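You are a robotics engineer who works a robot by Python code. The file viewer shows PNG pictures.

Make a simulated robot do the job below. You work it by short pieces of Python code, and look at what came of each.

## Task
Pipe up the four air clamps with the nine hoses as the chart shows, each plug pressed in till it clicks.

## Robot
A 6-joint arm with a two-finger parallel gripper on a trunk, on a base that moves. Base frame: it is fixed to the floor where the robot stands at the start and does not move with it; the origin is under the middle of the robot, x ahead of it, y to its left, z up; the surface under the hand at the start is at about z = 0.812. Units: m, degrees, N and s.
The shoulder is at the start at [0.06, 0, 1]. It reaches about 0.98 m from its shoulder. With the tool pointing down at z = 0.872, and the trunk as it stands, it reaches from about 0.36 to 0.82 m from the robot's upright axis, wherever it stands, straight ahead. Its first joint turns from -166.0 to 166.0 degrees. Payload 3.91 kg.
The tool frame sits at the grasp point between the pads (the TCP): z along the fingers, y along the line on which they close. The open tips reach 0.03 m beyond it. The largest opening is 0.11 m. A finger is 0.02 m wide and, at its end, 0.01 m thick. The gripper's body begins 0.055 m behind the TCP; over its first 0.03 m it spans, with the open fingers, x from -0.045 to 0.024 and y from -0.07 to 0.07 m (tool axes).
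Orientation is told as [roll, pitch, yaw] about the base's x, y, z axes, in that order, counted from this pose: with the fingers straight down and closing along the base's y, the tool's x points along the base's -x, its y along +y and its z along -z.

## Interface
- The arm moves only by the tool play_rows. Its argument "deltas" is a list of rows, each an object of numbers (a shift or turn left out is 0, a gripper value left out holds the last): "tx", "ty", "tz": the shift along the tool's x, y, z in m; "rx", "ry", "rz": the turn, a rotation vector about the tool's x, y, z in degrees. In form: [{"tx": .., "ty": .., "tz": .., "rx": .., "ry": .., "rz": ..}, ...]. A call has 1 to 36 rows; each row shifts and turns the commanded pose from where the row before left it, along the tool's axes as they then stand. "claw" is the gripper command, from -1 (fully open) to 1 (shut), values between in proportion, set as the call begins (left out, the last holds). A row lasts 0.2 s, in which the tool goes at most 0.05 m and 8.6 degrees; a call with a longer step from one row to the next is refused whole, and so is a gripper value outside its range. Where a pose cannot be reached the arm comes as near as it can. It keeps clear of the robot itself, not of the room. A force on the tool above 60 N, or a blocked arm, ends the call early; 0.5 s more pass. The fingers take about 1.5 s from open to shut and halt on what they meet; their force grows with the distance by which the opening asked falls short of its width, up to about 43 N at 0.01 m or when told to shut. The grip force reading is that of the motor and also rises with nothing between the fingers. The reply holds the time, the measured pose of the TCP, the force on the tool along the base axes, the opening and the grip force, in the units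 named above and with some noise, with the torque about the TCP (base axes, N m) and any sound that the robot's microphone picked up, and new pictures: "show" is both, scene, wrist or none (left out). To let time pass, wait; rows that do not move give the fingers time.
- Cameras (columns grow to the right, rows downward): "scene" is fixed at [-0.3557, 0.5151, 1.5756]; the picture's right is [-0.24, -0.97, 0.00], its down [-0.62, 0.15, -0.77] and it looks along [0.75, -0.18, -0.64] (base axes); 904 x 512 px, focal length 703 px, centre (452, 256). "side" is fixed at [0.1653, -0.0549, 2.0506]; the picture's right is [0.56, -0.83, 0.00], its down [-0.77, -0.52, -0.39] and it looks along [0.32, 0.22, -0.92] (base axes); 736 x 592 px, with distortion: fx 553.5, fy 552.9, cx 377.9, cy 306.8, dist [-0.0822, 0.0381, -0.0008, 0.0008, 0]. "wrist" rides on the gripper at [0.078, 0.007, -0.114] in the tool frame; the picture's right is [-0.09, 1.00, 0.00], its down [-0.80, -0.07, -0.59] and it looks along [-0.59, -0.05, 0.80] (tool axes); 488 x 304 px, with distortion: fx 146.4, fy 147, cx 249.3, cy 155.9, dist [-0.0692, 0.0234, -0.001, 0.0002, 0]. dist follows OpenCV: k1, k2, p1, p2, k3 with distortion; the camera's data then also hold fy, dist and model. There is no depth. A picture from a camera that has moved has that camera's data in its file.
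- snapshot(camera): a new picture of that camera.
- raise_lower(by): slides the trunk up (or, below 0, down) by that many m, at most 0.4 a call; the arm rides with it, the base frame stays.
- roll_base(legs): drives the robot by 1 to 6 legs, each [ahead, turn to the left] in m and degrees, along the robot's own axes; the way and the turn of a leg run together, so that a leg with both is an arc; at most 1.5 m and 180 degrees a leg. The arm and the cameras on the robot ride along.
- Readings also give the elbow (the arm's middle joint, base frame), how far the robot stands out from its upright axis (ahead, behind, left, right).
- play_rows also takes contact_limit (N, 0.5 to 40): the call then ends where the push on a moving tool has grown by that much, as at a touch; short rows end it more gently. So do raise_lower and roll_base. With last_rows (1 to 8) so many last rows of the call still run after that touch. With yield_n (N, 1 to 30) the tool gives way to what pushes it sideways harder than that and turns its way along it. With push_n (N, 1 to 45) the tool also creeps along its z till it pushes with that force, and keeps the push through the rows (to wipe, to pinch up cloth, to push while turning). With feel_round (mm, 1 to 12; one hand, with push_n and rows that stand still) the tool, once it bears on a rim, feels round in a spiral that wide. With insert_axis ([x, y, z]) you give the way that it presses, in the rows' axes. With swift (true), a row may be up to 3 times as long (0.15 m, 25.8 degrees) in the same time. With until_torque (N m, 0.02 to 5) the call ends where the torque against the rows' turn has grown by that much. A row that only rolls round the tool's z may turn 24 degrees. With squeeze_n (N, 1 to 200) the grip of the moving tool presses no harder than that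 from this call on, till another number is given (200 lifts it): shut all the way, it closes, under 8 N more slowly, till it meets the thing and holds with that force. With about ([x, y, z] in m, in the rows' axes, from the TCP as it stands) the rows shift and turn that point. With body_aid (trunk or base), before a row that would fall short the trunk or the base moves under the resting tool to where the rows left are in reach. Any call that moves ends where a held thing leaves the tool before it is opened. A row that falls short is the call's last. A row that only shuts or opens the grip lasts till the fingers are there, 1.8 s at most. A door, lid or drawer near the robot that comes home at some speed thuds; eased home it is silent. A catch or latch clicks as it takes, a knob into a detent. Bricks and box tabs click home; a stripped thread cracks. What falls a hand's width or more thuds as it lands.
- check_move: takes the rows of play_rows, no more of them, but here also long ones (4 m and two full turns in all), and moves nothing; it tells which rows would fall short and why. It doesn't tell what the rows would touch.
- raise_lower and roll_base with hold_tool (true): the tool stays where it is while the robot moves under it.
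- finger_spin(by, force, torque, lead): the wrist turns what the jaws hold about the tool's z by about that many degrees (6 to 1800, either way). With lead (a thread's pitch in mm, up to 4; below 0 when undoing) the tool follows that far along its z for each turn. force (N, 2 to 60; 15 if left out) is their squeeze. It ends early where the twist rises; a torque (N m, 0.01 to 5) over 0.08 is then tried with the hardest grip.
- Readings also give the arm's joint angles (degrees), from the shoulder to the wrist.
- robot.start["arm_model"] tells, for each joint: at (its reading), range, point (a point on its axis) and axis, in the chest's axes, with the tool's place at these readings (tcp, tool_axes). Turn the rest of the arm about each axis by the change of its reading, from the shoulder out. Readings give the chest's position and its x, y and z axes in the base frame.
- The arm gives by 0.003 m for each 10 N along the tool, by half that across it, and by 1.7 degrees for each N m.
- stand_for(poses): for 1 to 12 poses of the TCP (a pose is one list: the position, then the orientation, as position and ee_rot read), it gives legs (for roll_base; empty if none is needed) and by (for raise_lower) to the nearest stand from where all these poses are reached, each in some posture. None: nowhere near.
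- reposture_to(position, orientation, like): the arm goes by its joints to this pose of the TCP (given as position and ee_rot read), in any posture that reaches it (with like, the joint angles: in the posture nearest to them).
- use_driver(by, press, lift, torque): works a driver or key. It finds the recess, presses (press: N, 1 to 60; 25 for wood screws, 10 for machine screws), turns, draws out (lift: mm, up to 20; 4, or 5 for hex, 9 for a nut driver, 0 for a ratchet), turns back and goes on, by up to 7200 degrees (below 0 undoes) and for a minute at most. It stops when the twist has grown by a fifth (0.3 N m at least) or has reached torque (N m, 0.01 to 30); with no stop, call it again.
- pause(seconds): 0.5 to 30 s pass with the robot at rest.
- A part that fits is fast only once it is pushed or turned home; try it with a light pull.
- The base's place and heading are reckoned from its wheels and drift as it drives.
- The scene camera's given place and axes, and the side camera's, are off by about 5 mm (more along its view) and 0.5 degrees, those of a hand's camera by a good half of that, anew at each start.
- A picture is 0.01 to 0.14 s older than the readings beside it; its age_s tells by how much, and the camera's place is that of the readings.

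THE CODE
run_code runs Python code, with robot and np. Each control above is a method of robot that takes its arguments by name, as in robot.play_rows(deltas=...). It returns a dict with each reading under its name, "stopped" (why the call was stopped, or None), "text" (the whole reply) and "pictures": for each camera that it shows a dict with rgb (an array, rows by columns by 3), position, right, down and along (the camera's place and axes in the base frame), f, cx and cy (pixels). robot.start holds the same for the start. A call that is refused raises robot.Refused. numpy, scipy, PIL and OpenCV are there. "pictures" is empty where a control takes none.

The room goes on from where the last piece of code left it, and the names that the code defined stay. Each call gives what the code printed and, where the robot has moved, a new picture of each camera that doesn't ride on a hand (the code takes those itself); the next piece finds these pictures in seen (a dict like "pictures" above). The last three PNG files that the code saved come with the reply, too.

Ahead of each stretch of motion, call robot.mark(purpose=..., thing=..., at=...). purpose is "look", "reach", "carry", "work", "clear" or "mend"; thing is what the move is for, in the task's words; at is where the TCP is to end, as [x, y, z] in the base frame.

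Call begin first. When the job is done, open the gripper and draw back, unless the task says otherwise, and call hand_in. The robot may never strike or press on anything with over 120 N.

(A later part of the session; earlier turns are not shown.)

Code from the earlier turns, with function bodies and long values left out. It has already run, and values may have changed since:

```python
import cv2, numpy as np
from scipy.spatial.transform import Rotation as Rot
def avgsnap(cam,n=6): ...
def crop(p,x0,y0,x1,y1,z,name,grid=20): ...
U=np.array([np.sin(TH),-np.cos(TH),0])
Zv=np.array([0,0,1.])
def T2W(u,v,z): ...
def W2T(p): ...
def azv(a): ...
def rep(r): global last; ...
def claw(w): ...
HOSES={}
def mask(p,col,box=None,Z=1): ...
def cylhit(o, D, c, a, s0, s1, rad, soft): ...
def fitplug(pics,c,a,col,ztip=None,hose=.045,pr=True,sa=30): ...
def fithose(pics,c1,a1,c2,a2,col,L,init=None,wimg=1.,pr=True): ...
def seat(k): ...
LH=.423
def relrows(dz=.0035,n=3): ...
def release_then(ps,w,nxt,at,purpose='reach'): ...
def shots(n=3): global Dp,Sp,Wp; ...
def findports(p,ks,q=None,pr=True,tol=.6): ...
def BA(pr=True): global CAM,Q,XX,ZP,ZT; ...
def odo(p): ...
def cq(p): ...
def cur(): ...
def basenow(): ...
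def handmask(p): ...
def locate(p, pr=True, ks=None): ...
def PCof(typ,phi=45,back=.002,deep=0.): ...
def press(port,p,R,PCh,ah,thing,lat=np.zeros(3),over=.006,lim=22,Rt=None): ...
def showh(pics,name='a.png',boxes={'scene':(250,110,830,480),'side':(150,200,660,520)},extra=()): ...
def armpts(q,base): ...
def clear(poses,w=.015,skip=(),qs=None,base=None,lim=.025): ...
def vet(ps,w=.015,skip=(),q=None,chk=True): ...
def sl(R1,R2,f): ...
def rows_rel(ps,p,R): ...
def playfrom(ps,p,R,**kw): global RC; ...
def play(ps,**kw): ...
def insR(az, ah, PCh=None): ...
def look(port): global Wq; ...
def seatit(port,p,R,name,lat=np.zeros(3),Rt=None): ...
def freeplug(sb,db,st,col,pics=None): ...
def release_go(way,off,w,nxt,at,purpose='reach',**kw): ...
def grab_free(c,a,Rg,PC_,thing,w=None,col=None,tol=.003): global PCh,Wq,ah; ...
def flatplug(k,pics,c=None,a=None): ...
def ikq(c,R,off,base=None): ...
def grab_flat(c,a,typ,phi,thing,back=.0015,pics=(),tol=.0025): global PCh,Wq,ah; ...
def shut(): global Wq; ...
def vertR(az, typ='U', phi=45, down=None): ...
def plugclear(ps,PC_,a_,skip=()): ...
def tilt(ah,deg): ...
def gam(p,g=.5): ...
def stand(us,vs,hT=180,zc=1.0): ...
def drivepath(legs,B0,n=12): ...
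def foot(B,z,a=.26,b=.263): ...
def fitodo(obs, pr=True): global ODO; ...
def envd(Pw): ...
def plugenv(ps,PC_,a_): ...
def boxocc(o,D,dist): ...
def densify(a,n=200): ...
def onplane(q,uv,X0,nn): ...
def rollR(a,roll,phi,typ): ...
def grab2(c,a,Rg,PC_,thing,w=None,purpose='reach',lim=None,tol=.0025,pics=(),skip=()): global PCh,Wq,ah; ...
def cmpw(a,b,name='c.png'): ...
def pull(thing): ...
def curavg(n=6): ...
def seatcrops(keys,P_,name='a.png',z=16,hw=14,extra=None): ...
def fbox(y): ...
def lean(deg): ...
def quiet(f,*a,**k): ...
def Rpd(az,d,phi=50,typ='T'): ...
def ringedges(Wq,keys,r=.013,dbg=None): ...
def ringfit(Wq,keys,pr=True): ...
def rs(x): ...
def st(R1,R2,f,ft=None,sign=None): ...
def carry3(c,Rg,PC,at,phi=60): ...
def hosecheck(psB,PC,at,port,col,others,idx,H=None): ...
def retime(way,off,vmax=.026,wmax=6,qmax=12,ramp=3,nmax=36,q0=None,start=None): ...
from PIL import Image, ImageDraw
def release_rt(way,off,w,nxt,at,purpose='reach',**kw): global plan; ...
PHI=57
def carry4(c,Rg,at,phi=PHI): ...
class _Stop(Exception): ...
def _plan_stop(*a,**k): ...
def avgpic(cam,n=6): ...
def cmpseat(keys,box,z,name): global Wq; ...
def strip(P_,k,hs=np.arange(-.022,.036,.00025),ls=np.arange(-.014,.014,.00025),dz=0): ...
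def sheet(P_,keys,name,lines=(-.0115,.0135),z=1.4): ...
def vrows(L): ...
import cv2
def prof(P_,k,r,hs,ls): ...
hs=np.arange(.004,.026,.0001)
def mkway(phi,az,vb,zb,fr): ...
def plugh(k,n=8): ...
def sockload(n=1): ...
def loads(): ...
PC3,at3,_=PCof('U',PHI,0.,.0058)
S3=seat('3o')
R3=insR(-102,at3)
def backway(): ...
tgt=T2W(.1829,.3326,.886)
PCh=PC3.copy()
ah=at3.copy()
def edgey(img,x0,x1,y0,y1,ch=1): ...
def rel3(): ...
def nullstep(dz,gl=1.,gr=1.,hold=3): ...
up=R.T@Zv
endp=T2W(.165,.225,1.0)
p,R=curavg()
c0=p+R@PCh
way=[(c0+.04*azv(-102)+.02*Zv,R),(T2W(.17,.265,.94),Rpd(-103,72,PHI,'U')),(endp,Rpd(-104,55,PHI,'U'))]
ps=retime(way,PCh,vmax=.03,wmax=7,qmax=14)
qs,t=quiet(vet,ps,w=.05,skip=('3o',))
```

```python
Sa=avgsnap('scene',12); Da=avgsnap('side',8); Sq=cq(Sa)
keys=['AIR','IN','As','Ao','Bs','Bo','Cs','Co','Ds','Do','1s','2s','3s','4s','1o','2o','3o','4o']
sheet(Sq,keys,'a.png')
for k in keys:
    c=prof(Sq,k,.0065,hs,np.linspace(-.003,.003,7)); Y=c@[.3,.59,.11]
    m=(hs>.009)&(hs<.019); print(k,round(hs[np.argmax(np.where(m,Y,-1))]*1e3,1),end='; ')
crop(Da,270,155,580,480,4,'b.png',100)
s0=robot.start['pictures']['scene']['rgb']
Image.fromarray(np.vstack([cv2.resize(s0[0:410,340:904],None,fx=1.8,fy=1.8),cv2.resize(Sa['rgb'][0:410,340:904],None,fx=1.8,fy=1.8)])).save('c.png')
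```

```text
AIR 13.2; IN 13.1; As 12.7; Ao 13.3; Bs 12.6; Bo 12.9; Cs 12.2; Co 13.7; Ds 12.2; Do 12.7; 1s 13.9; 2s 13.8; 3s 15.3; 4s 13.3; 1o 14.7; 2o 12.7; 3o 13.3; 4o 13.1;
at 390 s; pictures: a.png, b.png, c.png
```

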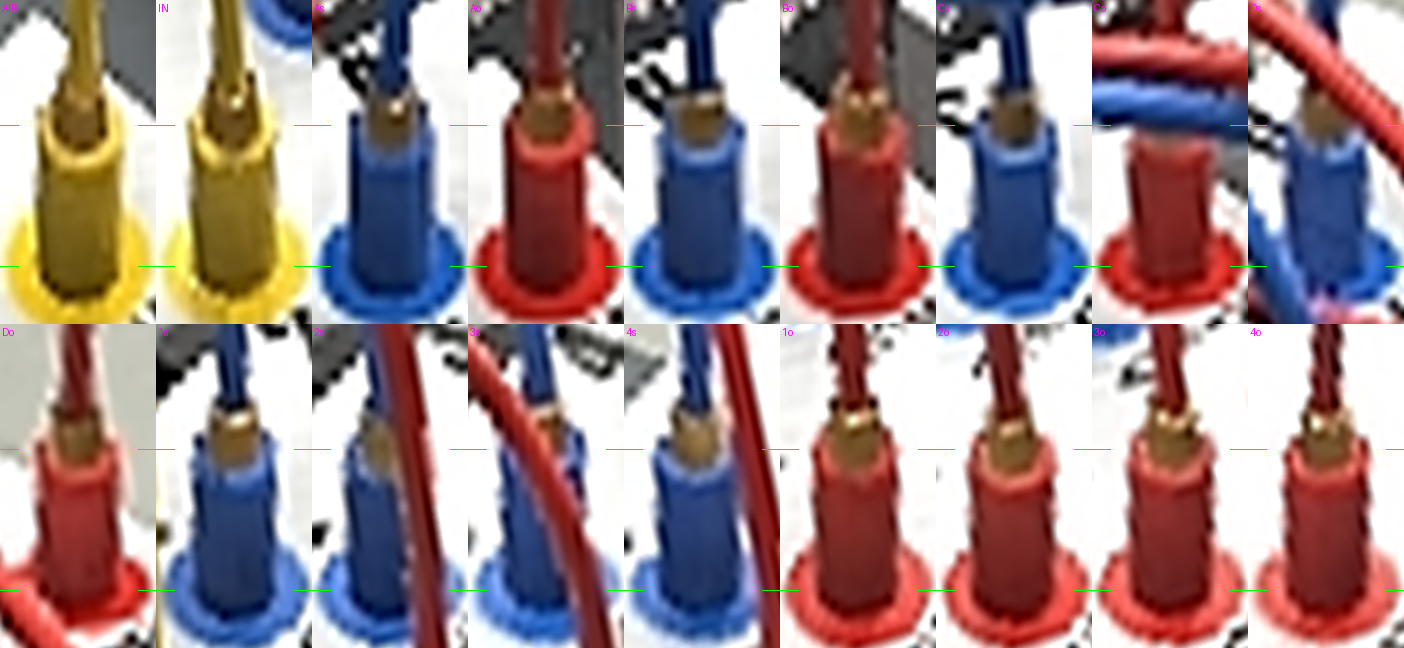

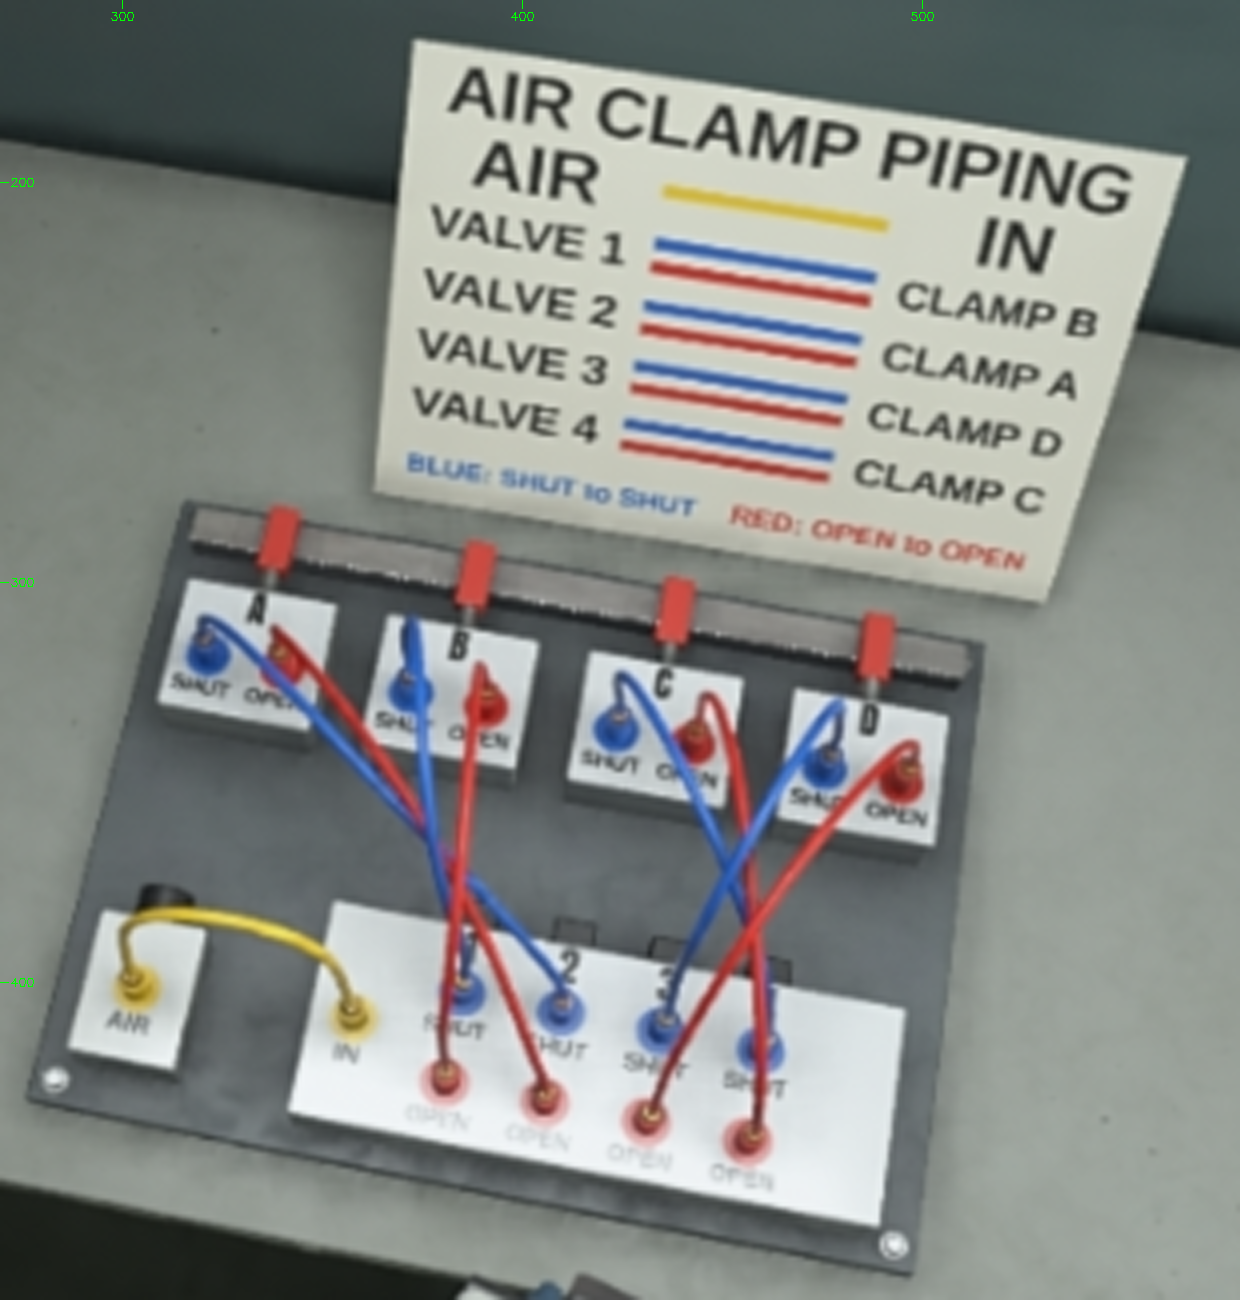

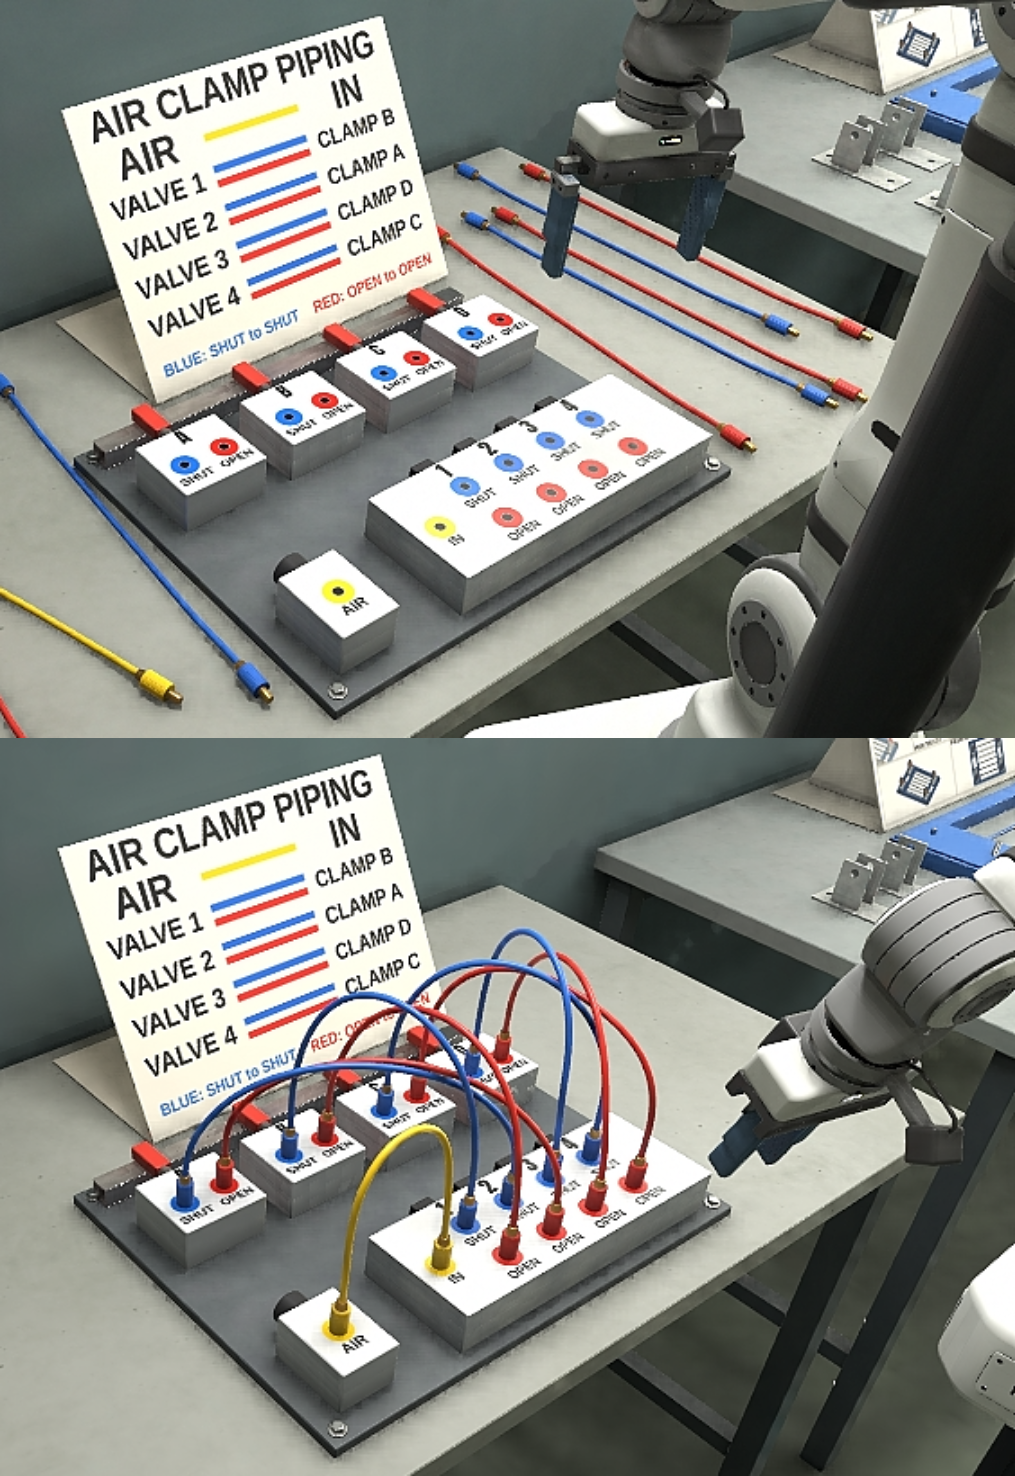

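```python
shots()
HOSES['r3']=fithose([Sp,Dp],seat('Co'),-Zv,seat('4o'),-Zv,'r',LH,init=HOSES['r3'])
HOSES['r4']=fithose([Sp,Dp],seat('Do'),-Zv,seat('3o'),-Zv,'r',LH,init=HOSES['r4'])
showh([Sp,Dp],'a.png')
print('r4 near 3o',[tuple(np.round(W2T(x),3)) for x in HOSES['r4'][::-1][:16:2]])
S4=seat('3s')+.0012*Zv
for phi in (55,58,61):
  for az in (-88,-90,-92,-94):
    PCx,atx,_=PCof('U',phi,-.0005,.003); Rx=insR(az,atx)
    poses=[(S4+s*azv(az)+h*Zv-Rx@PCx,Rx) for s,h in ((.06,.006),(.03,.004),(.012,.002),(0,0))]
    print(phi,az,ikq(S4,Rx,PCx),quiet(clear,poses,w=.027,skip=('3s',),lim=.015)[1],'| shut',quiet(clear,poses[-1:],w=.0145,skip=('3s','b4'),lim=.015)[1])
```

```text
apex [0.1993 0.4623 1.0346] len 0.423
apex [0.231  0.4579 1.0337] len 0.423
r4 near 3o [(np.float64(0.186), np.float64(0.353), np.float64(0.887)), (np.float64(0.186), np.float64(0.354), np.float64(0.902)), (np.float64(0.186), np.float64(0.355), np.float64(0.916)), (np.float64(0.186), np.float64(0.358), np.float64(0.93)), (np.float64(0.186), np.float64(0.361), np.float64(0.944)), (np.float64(0.188), np.float64(0.365), np.float64(0.957)), (np.float64(0.189), np.float64(0.371), np.float64(0.971)), (np.float64(0.192), np.float64(0.377), np.float64(0.983))]
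55 -88 (array([  42.,   26.,  136., -119.,   44.,  160.]), 11) clear {'fing': (0.0048, 'valve', 3)} hoses {('r4', 'fing'): (0.009, 3), ('r3', 'body'): (-0.001, 3), ('b4', 'fing'): (0.011, 3), ('r1', 'body'): (0.013, 3), ('r4', 'body'): (0.004, 3)} | shut clear {'fing': (0.0048, 'valve', 0)} hoses {('r1', 'body'): (0.013, 0), ('r3', 'body'): (-0.001, 0), ('r4', 'body'): (0.004, 0), ('r4', 'fing'): (0.003, 0)}
55 -90 (array([  41.,   26.,  135., -115.,   45.,  159.]), 12) clear {'fing': (0.0048, 'valve', 3)} hoses {('r4', 'fing'): (0.01, 1), ('r3', 'body'): (0.0, 3), ('b4', 'fing'): (0.011, 3), ('r1', 'body'): (0.01, 3), ('r4', 'body'): (0.004, 3)} | shut clear {'fing': (0.0048, 'valve', 0)} hoses {('r1', 'body'): (0.01, 0), ('r3', 'body'): (0.0, 0), ('r4', 'body'): (0.004, 0), ('r4', 'fing'): (0.004, 0)}
55 -92 (array([  40.,   26.,  134., -112.,   45.,  158.]), 13) clear {'fing': (0.0048, 'valve', 3)} hoses {('r4', 'fing'): (0.009, 1), ('r3', 'body'): (0.002, 3), ('b4', 'fing'): (0.011, 3), ('r1', 'body'): (0.008, 3), ('r4', 'body'): (0.005, 3)} | shut clear {'fing': (0.0048, 'valve', 0)} hoses {('r1', 'body'): (0.008, 0), ('r3', 'body'): (0.002, 0), ('r4', 'body'): (0.005, 0), ('r4', 'fing'): (0.003, 0)}
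55 -94 (array([  40.,   27.,  133., -109.,   46.,  157.]), 14) clear {'fing': (0.0048, 'valve', 3)} hoses {('r4', 'fing'): (0.007, 1), ('b4', 'fing'): (0.011, 3), ('r1', 'body'): (0.005, 3), ('r3', 'body'): (0.005, 3), ('r4', 'body'): (0.006, 3)} | shut clear {'fing': (0.0048, 'valve', 0)} hoses {('r1', 'body'): (0.005, 0), ('r3', 'body'): (0.005, 0), ('r4', 'body'): (0.006, 0), ('r4', 'fing'): (0.001, 0)}
58 -88 (array([  41.,   27.,  137., -121.,   48.,  164.]), 8) clear {'body': (0.0377, 'valve', 3), 'fing': (0.0045, 'valve', 3)} hoses {('r4', 'fing'): (0.009, 3), ('r3', 'body'): (0.002, 3), ('b4', 'fing'): (0.011, 3), ('r1', 'body'): (0.014, 3), ('r4', 'body'): (0.008, 3)} | shut clear {'body': (0.0377, 'valve', 0), 'fing': (0.0045, 'valve', 0)} hoses {('r1', 'body'): (0.014, 0), ('r3', 'body'): (0.002, 0), ('r4', 'body'): (0.008, 0), ('r4', 'fing'): (0.003, 0)}
58 -90 (array([  40.,   27.,  136., -117.,   49.,  162.]), 10) clear {'body': (0.0377, 'valve', 3), 'fing': (0.0045, 'valve', 3)} hoses {('r4', 'fing'): (0.01, 1), ('b4', 'fing'): (0.011, 3), ('r1', 'body'): (0.012, 3), ('r3', 'body'): (0.004, 3), ('r4', 'body'): (0.008, 3)} | shut clear {'body': (0.0377, 'valve', 0), 'fing': (0.0045, 'valve', 0)} hoses {('r1', 'body'): (0.012, 0), ('r3', 'body'): (0.004, 0), ('r4', 'body'): (0.008, 0), ('r4', 'fing'): (0.004, 0)}
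58 -92 (array([  40.,   28.,  135., -114.,   49.,  161.]), 11) clear {'body': (0.0377, 'valve', 3), 'fing': (0.0045, 'valve', 3)} hoses {('r4', 'fing'): (0.009, 2), ('b4', 'fing'): (0.011, 3), ('r1', 'body'): (0.009, 3), ('r3', 'body'): (0.006, 3), ('r4', 'body'): (0.008, 3)} | shut clear {'body': (0.0377, 'valve', 0), 'fing': (0.0045, 'valve', 0)} hoses {('r1', 'body'): (0.009, 0), ('r3', 'body'): (0.006, 0), ('r4', 'body'): (0.008, 0), ('r4', 'fing'): (0.003, 0)}
58 -94 (array([  39.,   28.,  134., -111.,   50.,  160.]), 12) clear {'body': (0.0377, 'valve', 3), 'fing': (0.0045, 'valve', 3)} hoses {('r4', 'fing'): (0.007, 1), ('b4', 'fing'): (0.011, 3), ('r1', 'body'): (0.007, 3), ('r3', 'body'): (0.008, 3), ('r4', 'body'): (0.008, 3)} | shut clear {'body': (0.0377, 'valve', 0), 'fing': (0.0045, 'valve', 0)} hoses {('r1', 'body'): (0.007, 0), ('r3', 'body'): (0.008, 0), ('r4', 'body'): (0.008, 0), ('r4', 'fing'): (0.002, 0)}
61 -88 (array([  40.,   28.,  137., -122.,   53.,  166.]), 6) clear {'body': (0.0332, 'valve', 3), 'fing': (0.0042, 'valve', 3)} hoses {('r4', 'fing'): (0.009, 3), ('b4', 'fing'): (0.011, 3), ('r3', 'body'): (0.005, 3), ('r4', 'body'): (0.011, 3)} | shut clear {'body': (0.0332, 'valve', 0), 'fing': (0.0042, 'valve', 0)} hoses {('r3', 'body'): (0.005, 0), ('r4', 'body'): (0.011, 0), ('r4', 'fing'): (0.003, 0)}
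61 -90 (array([  39.,   29.,  137., -119.,   53.,  165.]), 7) clear {'body': (0.0332, 'valve', 3), 'fing': (0.0042, 'valve', 3)} hoses {('r4', 'fing'): (0.01, 3), ('b4', 'fing'): (0.011, 3), ('r1', 'body'): (0.014, 3), ('r3', 'body'): (0.007, 3), ('r4', 'body'): (0.011, 3)} | shut clear {'body': (0.0332, 'valve', 0), 'fing': (0.0042, 'valve', 0)} hoses {('r1', 'body'): (0.014, 0), ('r3', 'body'): (0.007, 0), ('r4', 'body'): (0.011, 0), ('r4', 'fing'): (0.004, 0)}
61 -92 (array([  39.,   29.,  136., -116.,   53.,  164.]), 8) clear {'body': (0.0332, 'valve', 3), 'fing': (0.0042, 'valve', 3)} hoses {('r4', 'fing'): (0.009, 3), ('b4', 'fing'): (0.011, 3), ('r1', 'body'): (0.011, 3), ('r3', 'body'): (0.009, 3), ('r4', 'body'): (0.011, 3)} | shut clear {'body': (0.0332, 'valve', 0), 'fing': (0.0042, 'valve', 0)} hoses {('r1', 'body'): (0.011, 0), ('r3', 'body'): (0.009, 0), ('r4', 'body'): (0.011, 0), ('r4', 'fing'): (0.003, 0)}
61 -94 (array([  38.,   30.,  135., -113.,   54.,  163.]), 9) clear {'body': (0.0332, 'valve', 3), 'fing': (0.0042, 'valve', 3)} hoses {('r4', 'fing'): (0.007, 1), ('b4', 'fing'): (0.011, 3), ('r1', 'body'): (0.009, 3), ('r3', 'body'): (0.011, 3), ('r4', 'body'): (0.012, 3)} | shut clear {'body': (0.0332, 'valve', 0), 'fing': (0.0042, 'valve', 0)} hoses {('r1', 'body'): (0.009, 0), ('r3', 'body'): (0.011, 0), ('r4', 'body'): (0.012, 0), ('r4', 'fing'): (0.001, 0)}
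at 390 s; pictures: a.png
```

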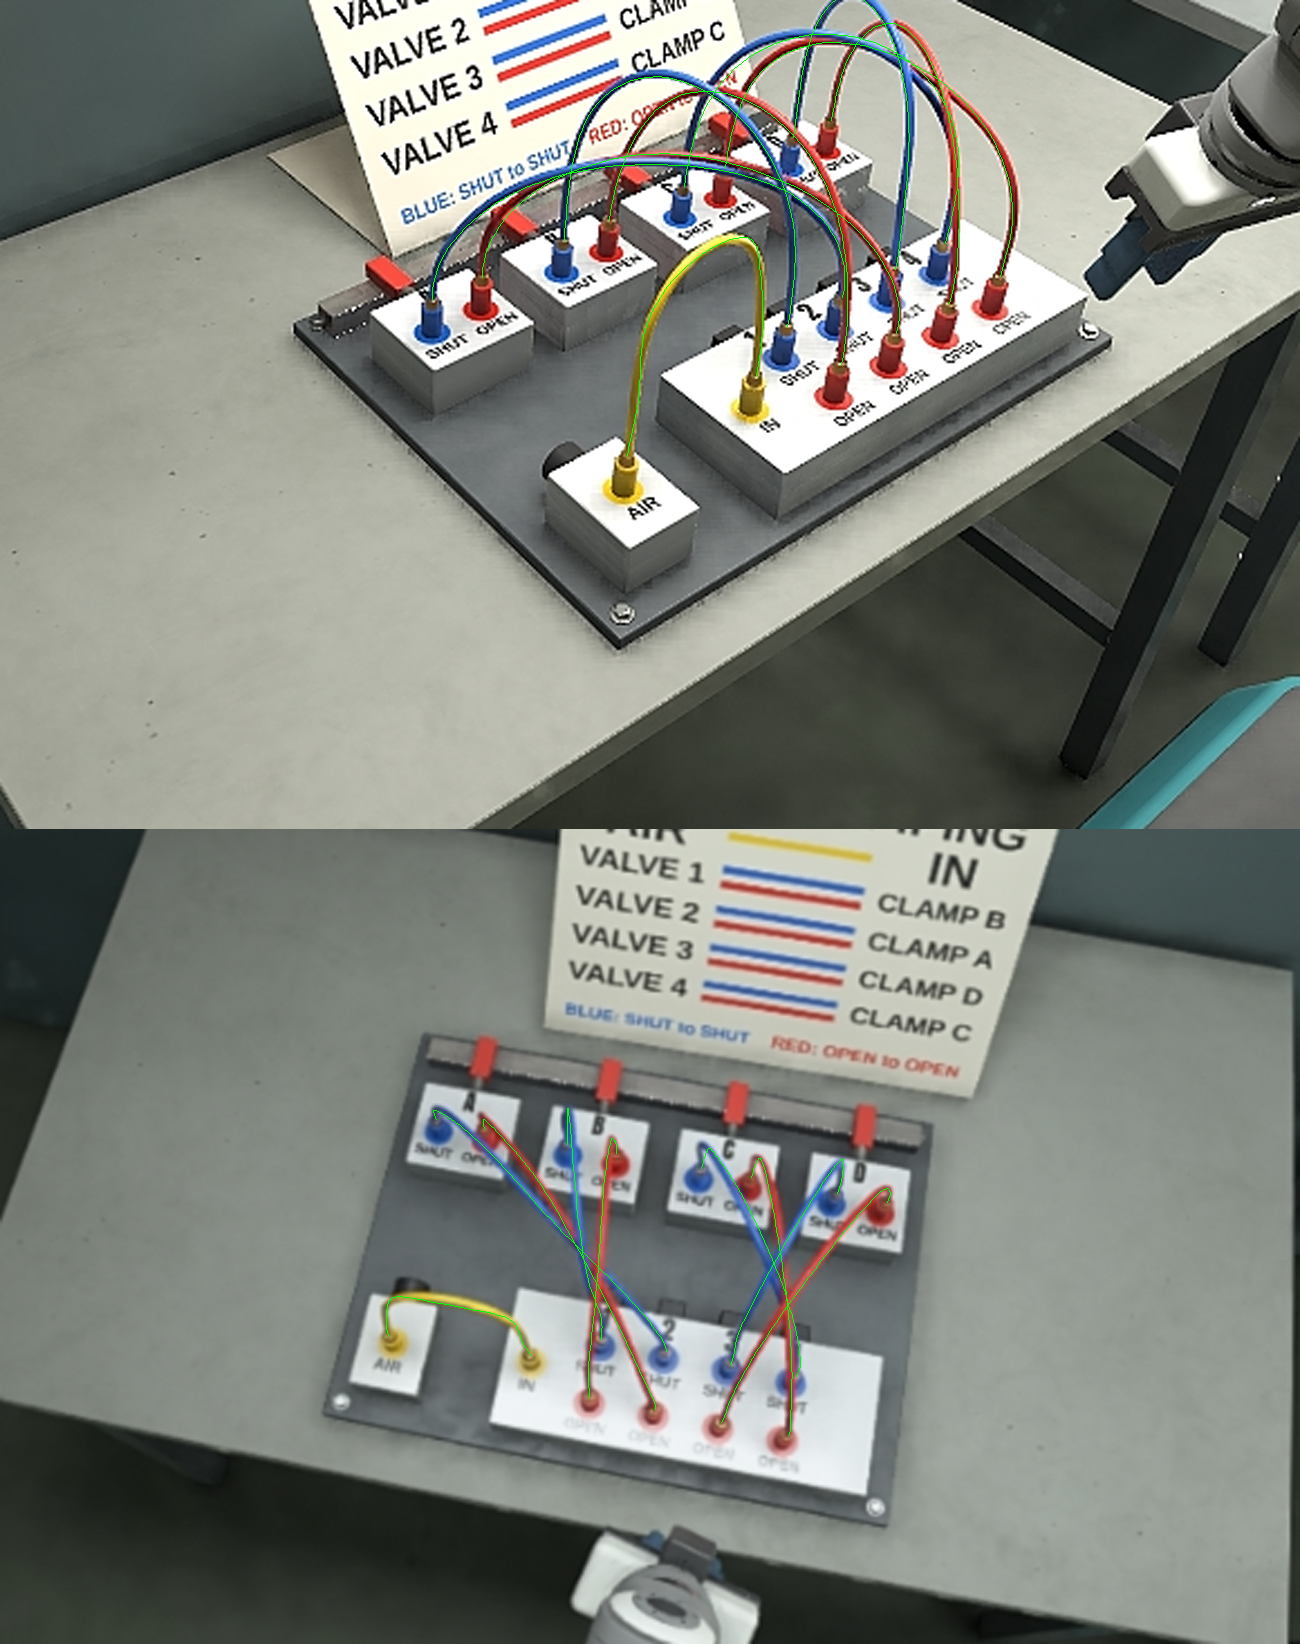

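```python
import inspect
print(cur())
```

```text
(array([ 0.2642, -0.0653,  1.0218]), array([[-0.917 , -0.1538,  0.3679],
       [-0.1423,  0.9881,  0.0583],
       [-0.3725,  0.0011, -0.928 ]]))
at 390 s; pictures: none, as the robot has not moved
```

```python
for k in ['1s','2s','3s','4s','1o','2o','3o','4o']:
    print(k, plugh(k,12), plugh(k,12))
```

```text
1s (np.float64(13.9), np.float64(14.3)) (np.float64(13.9), np.float64(14.3))
2s (np.float64(13.8), np.float64(12.2)) (np.float64(13.8), np.float64(12.2))
3s (np.float64(15.3), np.float64(10.0)) (np.float64(15.3), np.float64(10.0))
4s (np.float64(13.3), np.float64(13.7)) (np.float64(13.3), np.float64(13.7))
1o (np.float64(14.7), np.float64(10.0)) (np.float64(14.7), np.float64(10.0))
2o (np.float64(12.7), np.float64(10.0)) (np.float64(12.7), np.float64(10.0))
3o (np.float64(13.3), np.float64(10.0)) (np.float64(13.3), np.float64(10.0))
4o (np.float64(13.1), np.float64(10.0)) (np.float64(13.1), np.float64(10.0))
at 390 s; pictures: none, as the robot has not moved
```

```python
Sq=cq(avgsnap('scene',16))
sheet(Sq,['1s','2s','3s','4s','1o','2o','3o','4o'],'sh.png',z=1.8)
Image.fromarray(Sq['rgb'].astype(np.uint8)).resize((1808,1024),Image.BICUBIC).save('sc.png')
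```

```text
at 390 s; pictures: sh.png, sc.png
```

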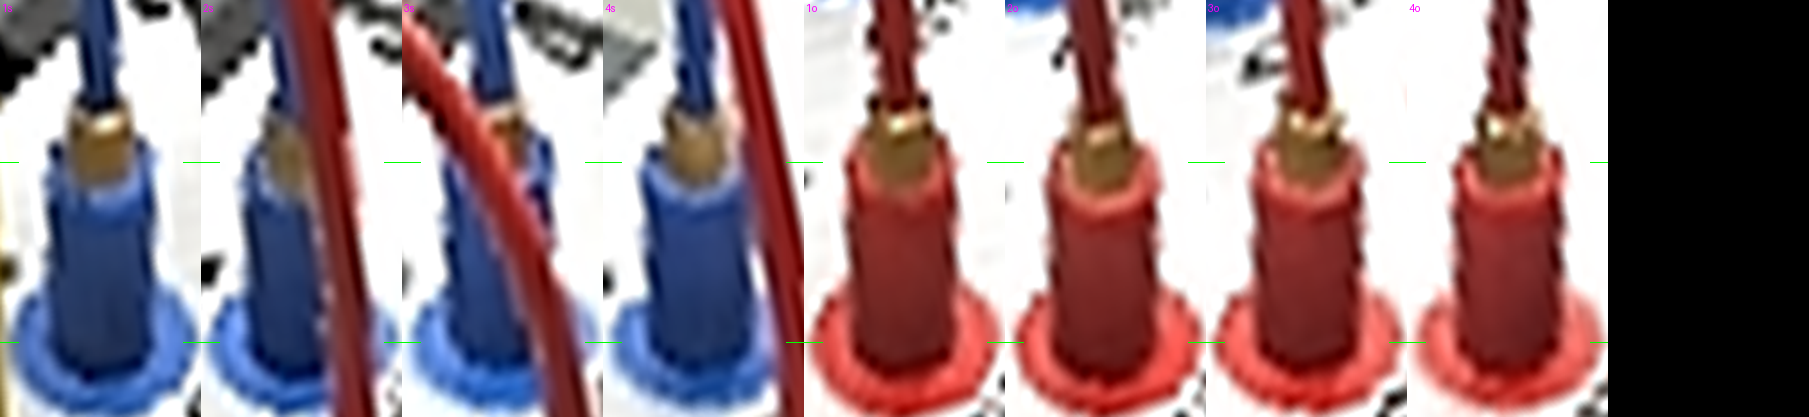

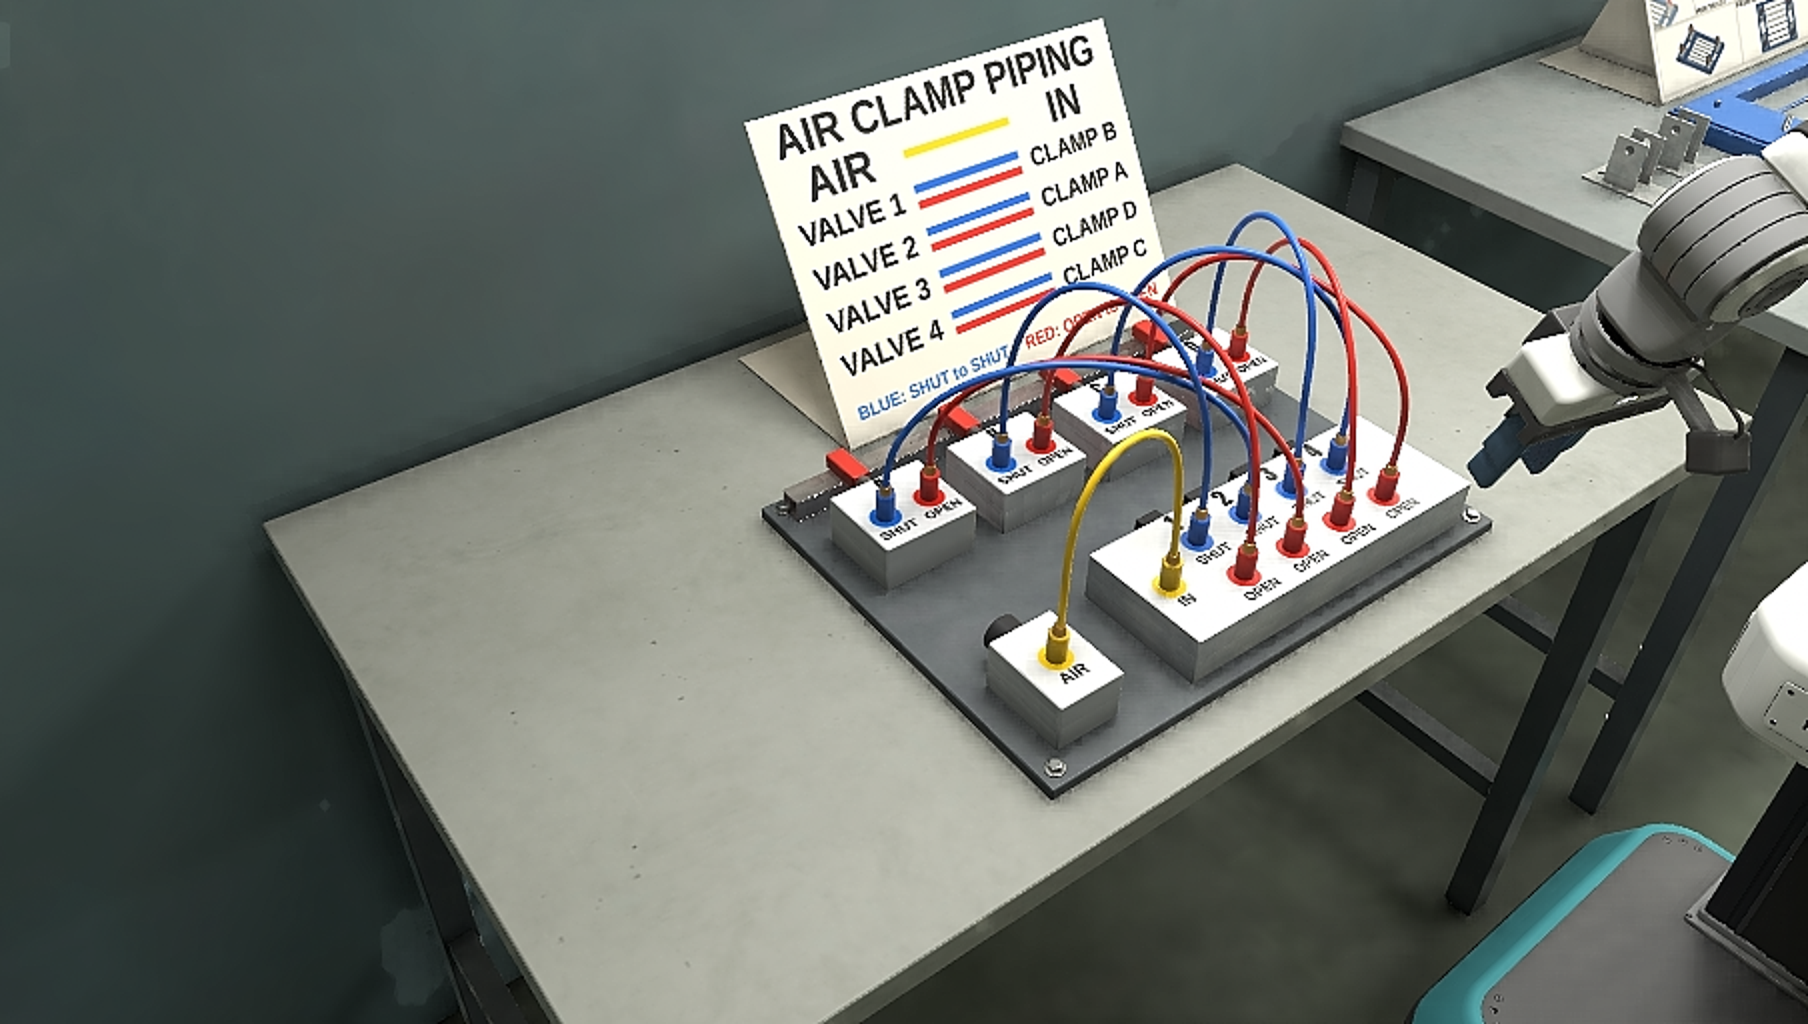

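```python
PCx,atx,_=PCof('U',58,-.0005,.003); Rx=insR(-92,atx)
S4=seat('3s')+.0012*Zv
print('S4',W2T(S4),'PCx',PCx,'atx',atx)
print('final TCP',W2T(S4-Rx@PCx))
print('cur point',W2T(cur()[0]+cur()[1]@PCx))
pre=S4+.088*azv(-92)+.015*Zv
print('pre',W2T(pre))
way=[(T2W(.174,.268,.935),Rpd(-100,75,58,'U')),(pre,Rx)]
ps=retime(way,PCx,vmax=.022,wmax=5,qmax=10)
qs=vet(ps,.027)
for p,R in ps: print(W2T(p),W2T(p+R@PCx))
print(np.round(np.array(qs[-1]),1))
print(list(HOSES.keys()))
```

```text
S4 [0.1859 0.4031 0.8695] PCx [ 0.002  -0.      0.0277] atx [0.848  0.     0.5299]
final TCP [0.1852 0.3807 0.8859]
cur point [0.1648 0.2263 0.9953]
pre [0.1829 0.3152 0.8845]
rows 12 speed factor 0.96
n 12 q end [  27.   22.  142. -102.   53.  162.] min [  25.    1.  126. -102.   46.   96.] max [ 28.  22. 142. -30.  53. 162.] step [1. 3. 2. 8. 2. 7.] margin 5 err 0.0
clear {'fing': (0.0208, 'valve', 11)} hoses {}
every row is in reach
[0.1633 0.2202 1.0176] [0.1654 0.229  0.9913]
[0.1643 0.2244 1.0093] [0.1666 0.2345 0.9835]
[0.1659 0.2307 0.9969] [0.1684 0.2426 0.9719]
[0.1675 0.2371 0.9847] [0.1701 0.2506 0.9606]
[0.1691 0.2437 0.9725] [0.1719 0.2589 0.9494]
[0.171  0.2508 0.9605] [0.1736 0.2674 0.9384]
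[0.1729 0.2583 0.9486] [0.1754 0.2763 0.9276]
[0.175  0.2664 0.9368] [0.1772 0.2856 0.9169]
[0.1773 0.2748 0.9251] [0.1791 0.2951 0.9062]
[0.1796 0.2836 0.9131] [0.181  0.305  0.8955]
[0.1813 0.2897 0.905 ] [0.1822 0.3118 0.8882]
[0.1821 0.2928 0.9009] [0.1829 0.3152 0.8845]
[  26.8   22.3  142.1 -102.2   53.3  161.9]
['y', 'b1', 'r1', 'b2', 'r2', 'b3', 'r3', 'b4', 'r4']
at 390 s; pictures: scene, side
```

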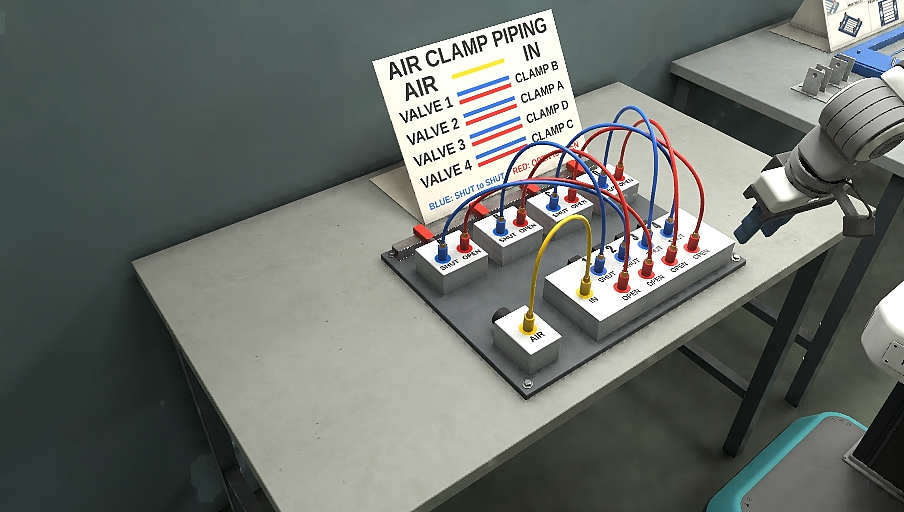

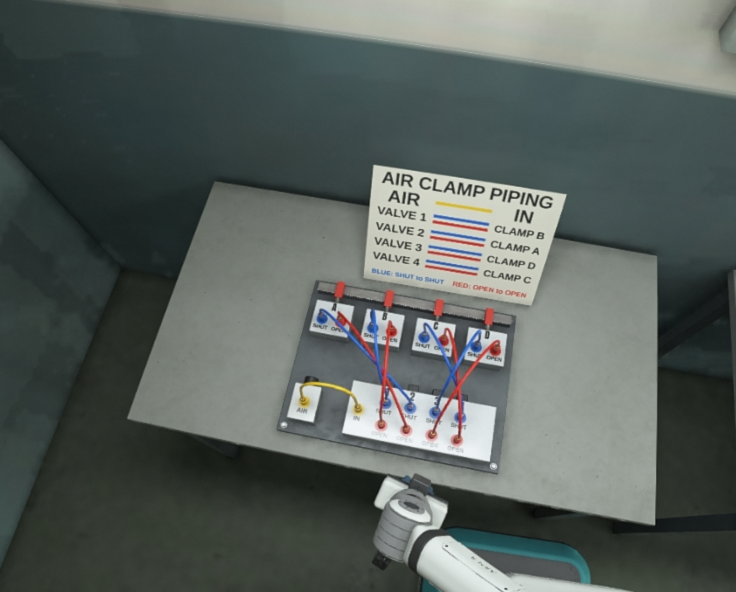

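```python
az=-92
way2=[(S4+s*azv(az)+h*Zv,Rx) for s,h in [(.06,.006),(.03,.004),(.012,.002),(0,0)]]
ps2=retime(way2,PCx,vmax=.012,wmax=4,qmax=8,q0=qs[-1],start=ps[-1])
qs2=vet(ps2,.027,q=qs[-1])
for (p,R),q in zip(ps2,qs2): print(W2T(p+R@PCx),np.round(q,1))
print(robot.start['arm_model'])
```

```text
rows 10 speed factor 0.93
n 10 q end [  40.   28.  135. -114.   49.  161.] min [  27.   23.  135. -114.   49.  161.] max [  40.   28.  142. -103.   53.  163.] step [2. 1. 1. 2. 1. 0.] margin 5 err 0.0
clear {'body': (0.0377, 'valve', 9), 'fing': (0.0045, 'valve', 9)} hoses {('r4', 'fing'): (0.009, 7), ('r1', 'fing'): (0.021, 9), ('r3', 'fing'): (0.023, 9), ('b4', 'fing'): (0.011, 9), ('r1', 'body'): (0.009, 9), ('r3', 'body'): (0.006, 9), ('r4', 'body'): (0.008, 9), ('b1', 'fing'): (0.023, 9), ('b3', 'fing'): (0.025, 9)}
[0.183  0.3187 0.8833] [  27.4   22.6  141.9 -102.8   53.2  162.1]
[0.1832 0.3258 0.881 ] [  28.5   23.2  141.4 -104.1   52.9  162.3]
[0.1836 0.3365 0.8777] [  30.2   24.1  140.7 -105.9   52.5  162.6]
[0.184  0.3475 0.8754] [  31.9   24.8  139.9 -107.6   52.1  162.7]
[0.1844 0.3586 0.8744] [  33.5   25.3  139.  -109.    51.5  162.4]
[0.1848 0.3698 0.8737] [  35.1   25.8  138.  -110.4   51.   162.1]
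[0.1852 0.381  0.8726] [  36.7   26.4  137.1 -111.7   50.4  161.8]
[0.1856 0.3921 0.8712] [  38.2   27.   136.1 -112.9   49.9  161.6]
[0.1858 0.3994 0.8701] [  39.2   27.5  135.3 -113.8   49.5  161.4]
[0.1859 0.4031 0.8695] [  39.6   27.7  135.  -114.2   49.3  161.3]
{'at': [4.56, -3.07, 0.0, 117.13, 0.0, 65.94, -4.56], 'range': [[-164.0, 164.0], [-84.0, 118.0], [0.0, 0.0], [2.0, 147.0], [-164.0, 164.0], [-115.0, 115.0], [-172.0, 172.0]], 'point': [[0.06, 0.0, -0.1598], [0.0599, 0.0, 0.0002], [0.0535, 0.0005, 0.12], [0.0762, -0.0013, 0.4016], [0.1993, -0.0111, 0.3879], [0.4283, -0.0294, 0.2853], [0.4283, -0.0294, 0.2153]], 'axis': [[0.0001, 0.0, -1.0], [0.0795, 0.9968, 0.0], [0.0, 0.0, 0.0], [0.0795, 0.9968, 0.0], [0.9103, -0.0726, -0.4076], [0.0795, 0.9968, 0.0], [0.0001, 0.0, -1.0]], 'slides': [False, False, False, False, False, False, False], 'tcp': [0.4284, -0.0294, 0.0803], 'tool_axes': [[-1.0, 0.0, -0.0001], [0.0, 1.0, 0.0], [0.0001, 0.0, -1.0]]}
at 390 s; pictures: none, as the robot has not moved
```

```python
robot.mark(purpose='mend',thing='blue plug at valve 3 SHUT, standing about 1 mm proud',at=[float(x) for x in (S4-Rx@PCx)])
p0,R0=curavg(); RC=R0
r=playfrom(ps,p0,R0,claw=claw(.028))
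p,R=curavg(); print('pt',W2T(p+R@PCx),'want',W2T(pre),'rot err',np.degrees(Rot.from_matrix(Rx.T@R).as_rotvec()))
cmpseat(['3o','3s','2o','4o','2s','4s'],(150,60,350,200),6,'c.png')
```

```text
stop: None | t 393.2 | tcp(T) [0.1827 0.2955 0.903 ] rpy [  6.2 -35.6   9.7] | F [0.8, 0.3, -0.9] | w 0.0284 0.1 | q [  27.4   22.2  141.8 -102.3   53.1  161.4] zc 0.9998
   ["joints allow a turn about the tool's z of: [10.0, -330.0]"]
pt [0.1836 0.3179 0.8866] want [0.1829 0.3152 0.8845] rot err [0.3026 0.0513 0.0925]
at 393 s; pictures: scene, side, c.png
```

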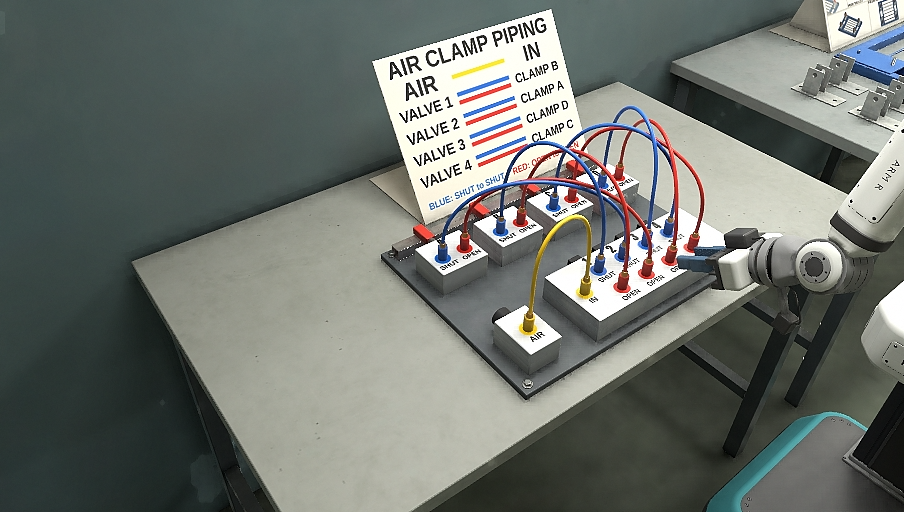

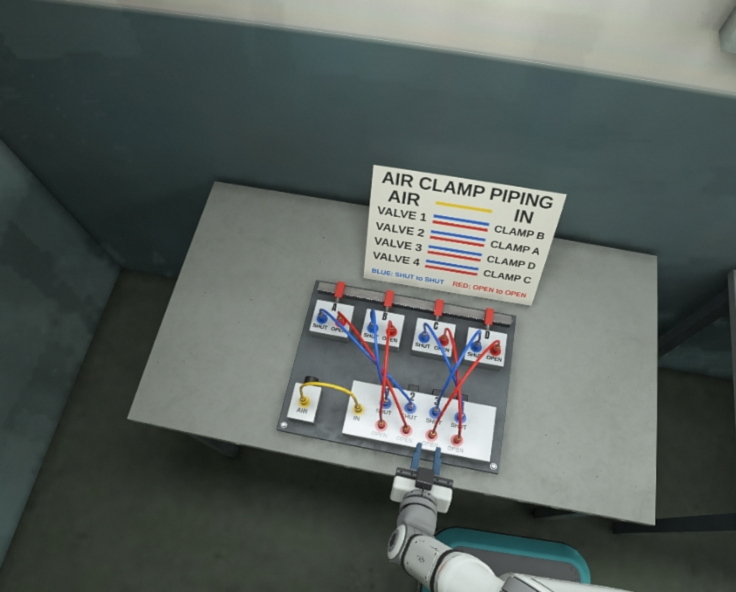

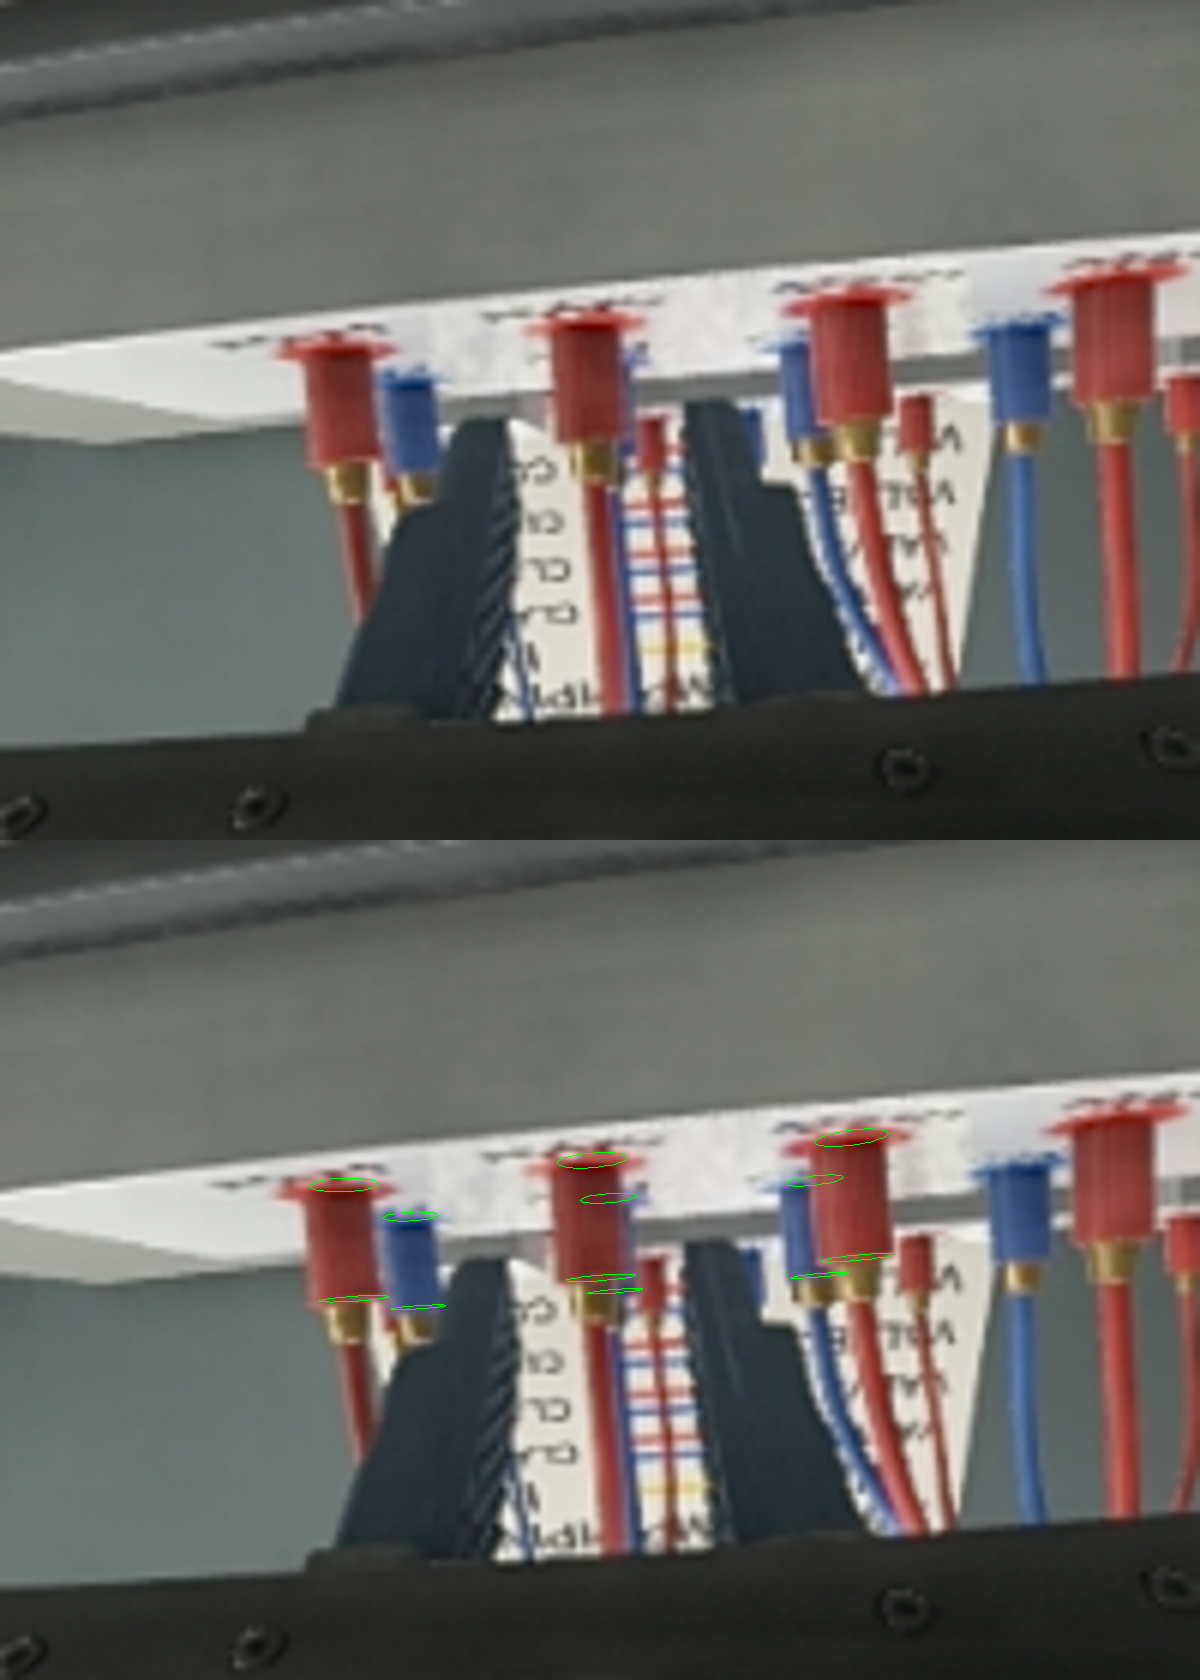

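```python
S5=S4+.0007*U+.0003*Zv
p,R=curavg()
way2=[(S5+s*azv(az)+h*Zv,Rx) for s,h in [(.06,.007),(.03,.004),(.012,.002),(0,0)]]
ps2=retime(way2,PCx,vmax=.012,wmax=4,qmax=8,start=(p,R))
qs2=vet(ps2,.028)
robot.mark(purpose='mend',thing='blue plug at valve 3 SHUT, standing about 1 mm proud',at=[float(x) for x in (S5-Rx@PCx)])
r=playfrom(ps2,p,R,contact_limit=8)
p,R=curavg(); print('pt',W2T(p+R@PCx),'want',W2T(S5),'rot err',np.degrees(Rot.from_matrix(Rx.T@R).as_rotvec()))
cmpseat(['3o','3s','2o','4o','2s','4s'],(150,60,350,200),6,'c.png')
```

```text
rows 10 speed factor 0.91
n 10 q end [ 46.  22. 129. -83.  26. 134.] min [ 36.  15. 129. -83.  26. 134.] max [ 46.  22. 136. -77.  31. 138.] step [1. 1. 1. 2. 1. 1.] margin 11 err 0.0
clear {'body': (0.038, 'valve', 9), 'fing': (0.0048, 'valve', 9)} hoses {('r4', 'fing'): (0.01, 3), ('r1', 'fing'): (0.021, 7), ('r3', 'fing'): (0.021, 8), ('b4', 'fing'): (0.011, 9), ('r1', 'body'): (0.01, 9), ('r3', 'body'): (0.006, 9), ('r4', 'body'): (0.008, 9), ('b1', 'fing'): (0.024, 9), ('b3', 'fing'): (0.024, 9)}
every row is in reach
stop: None | t 397.3 | tcp(T) [0.1853 0.3774 0.8854] rpy [  6.2 -35.6   9.9] | F [0.3, 0.2, 0.5] | w 0.0284 0.0 | q [  39.5   27.6  135.1 -113.8   49.3  161.3] zc 0.9997
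   ["joints allow a turn about the tool's z of: [10.0, -330.0]"]
pt [0.1862 0.3998 0.869 ] want [0.1866 0.4031 0.8698] rot err [ 0.1846  0.0969 -0.0216]
at 397 s; pictures: scene, side, c.png
```

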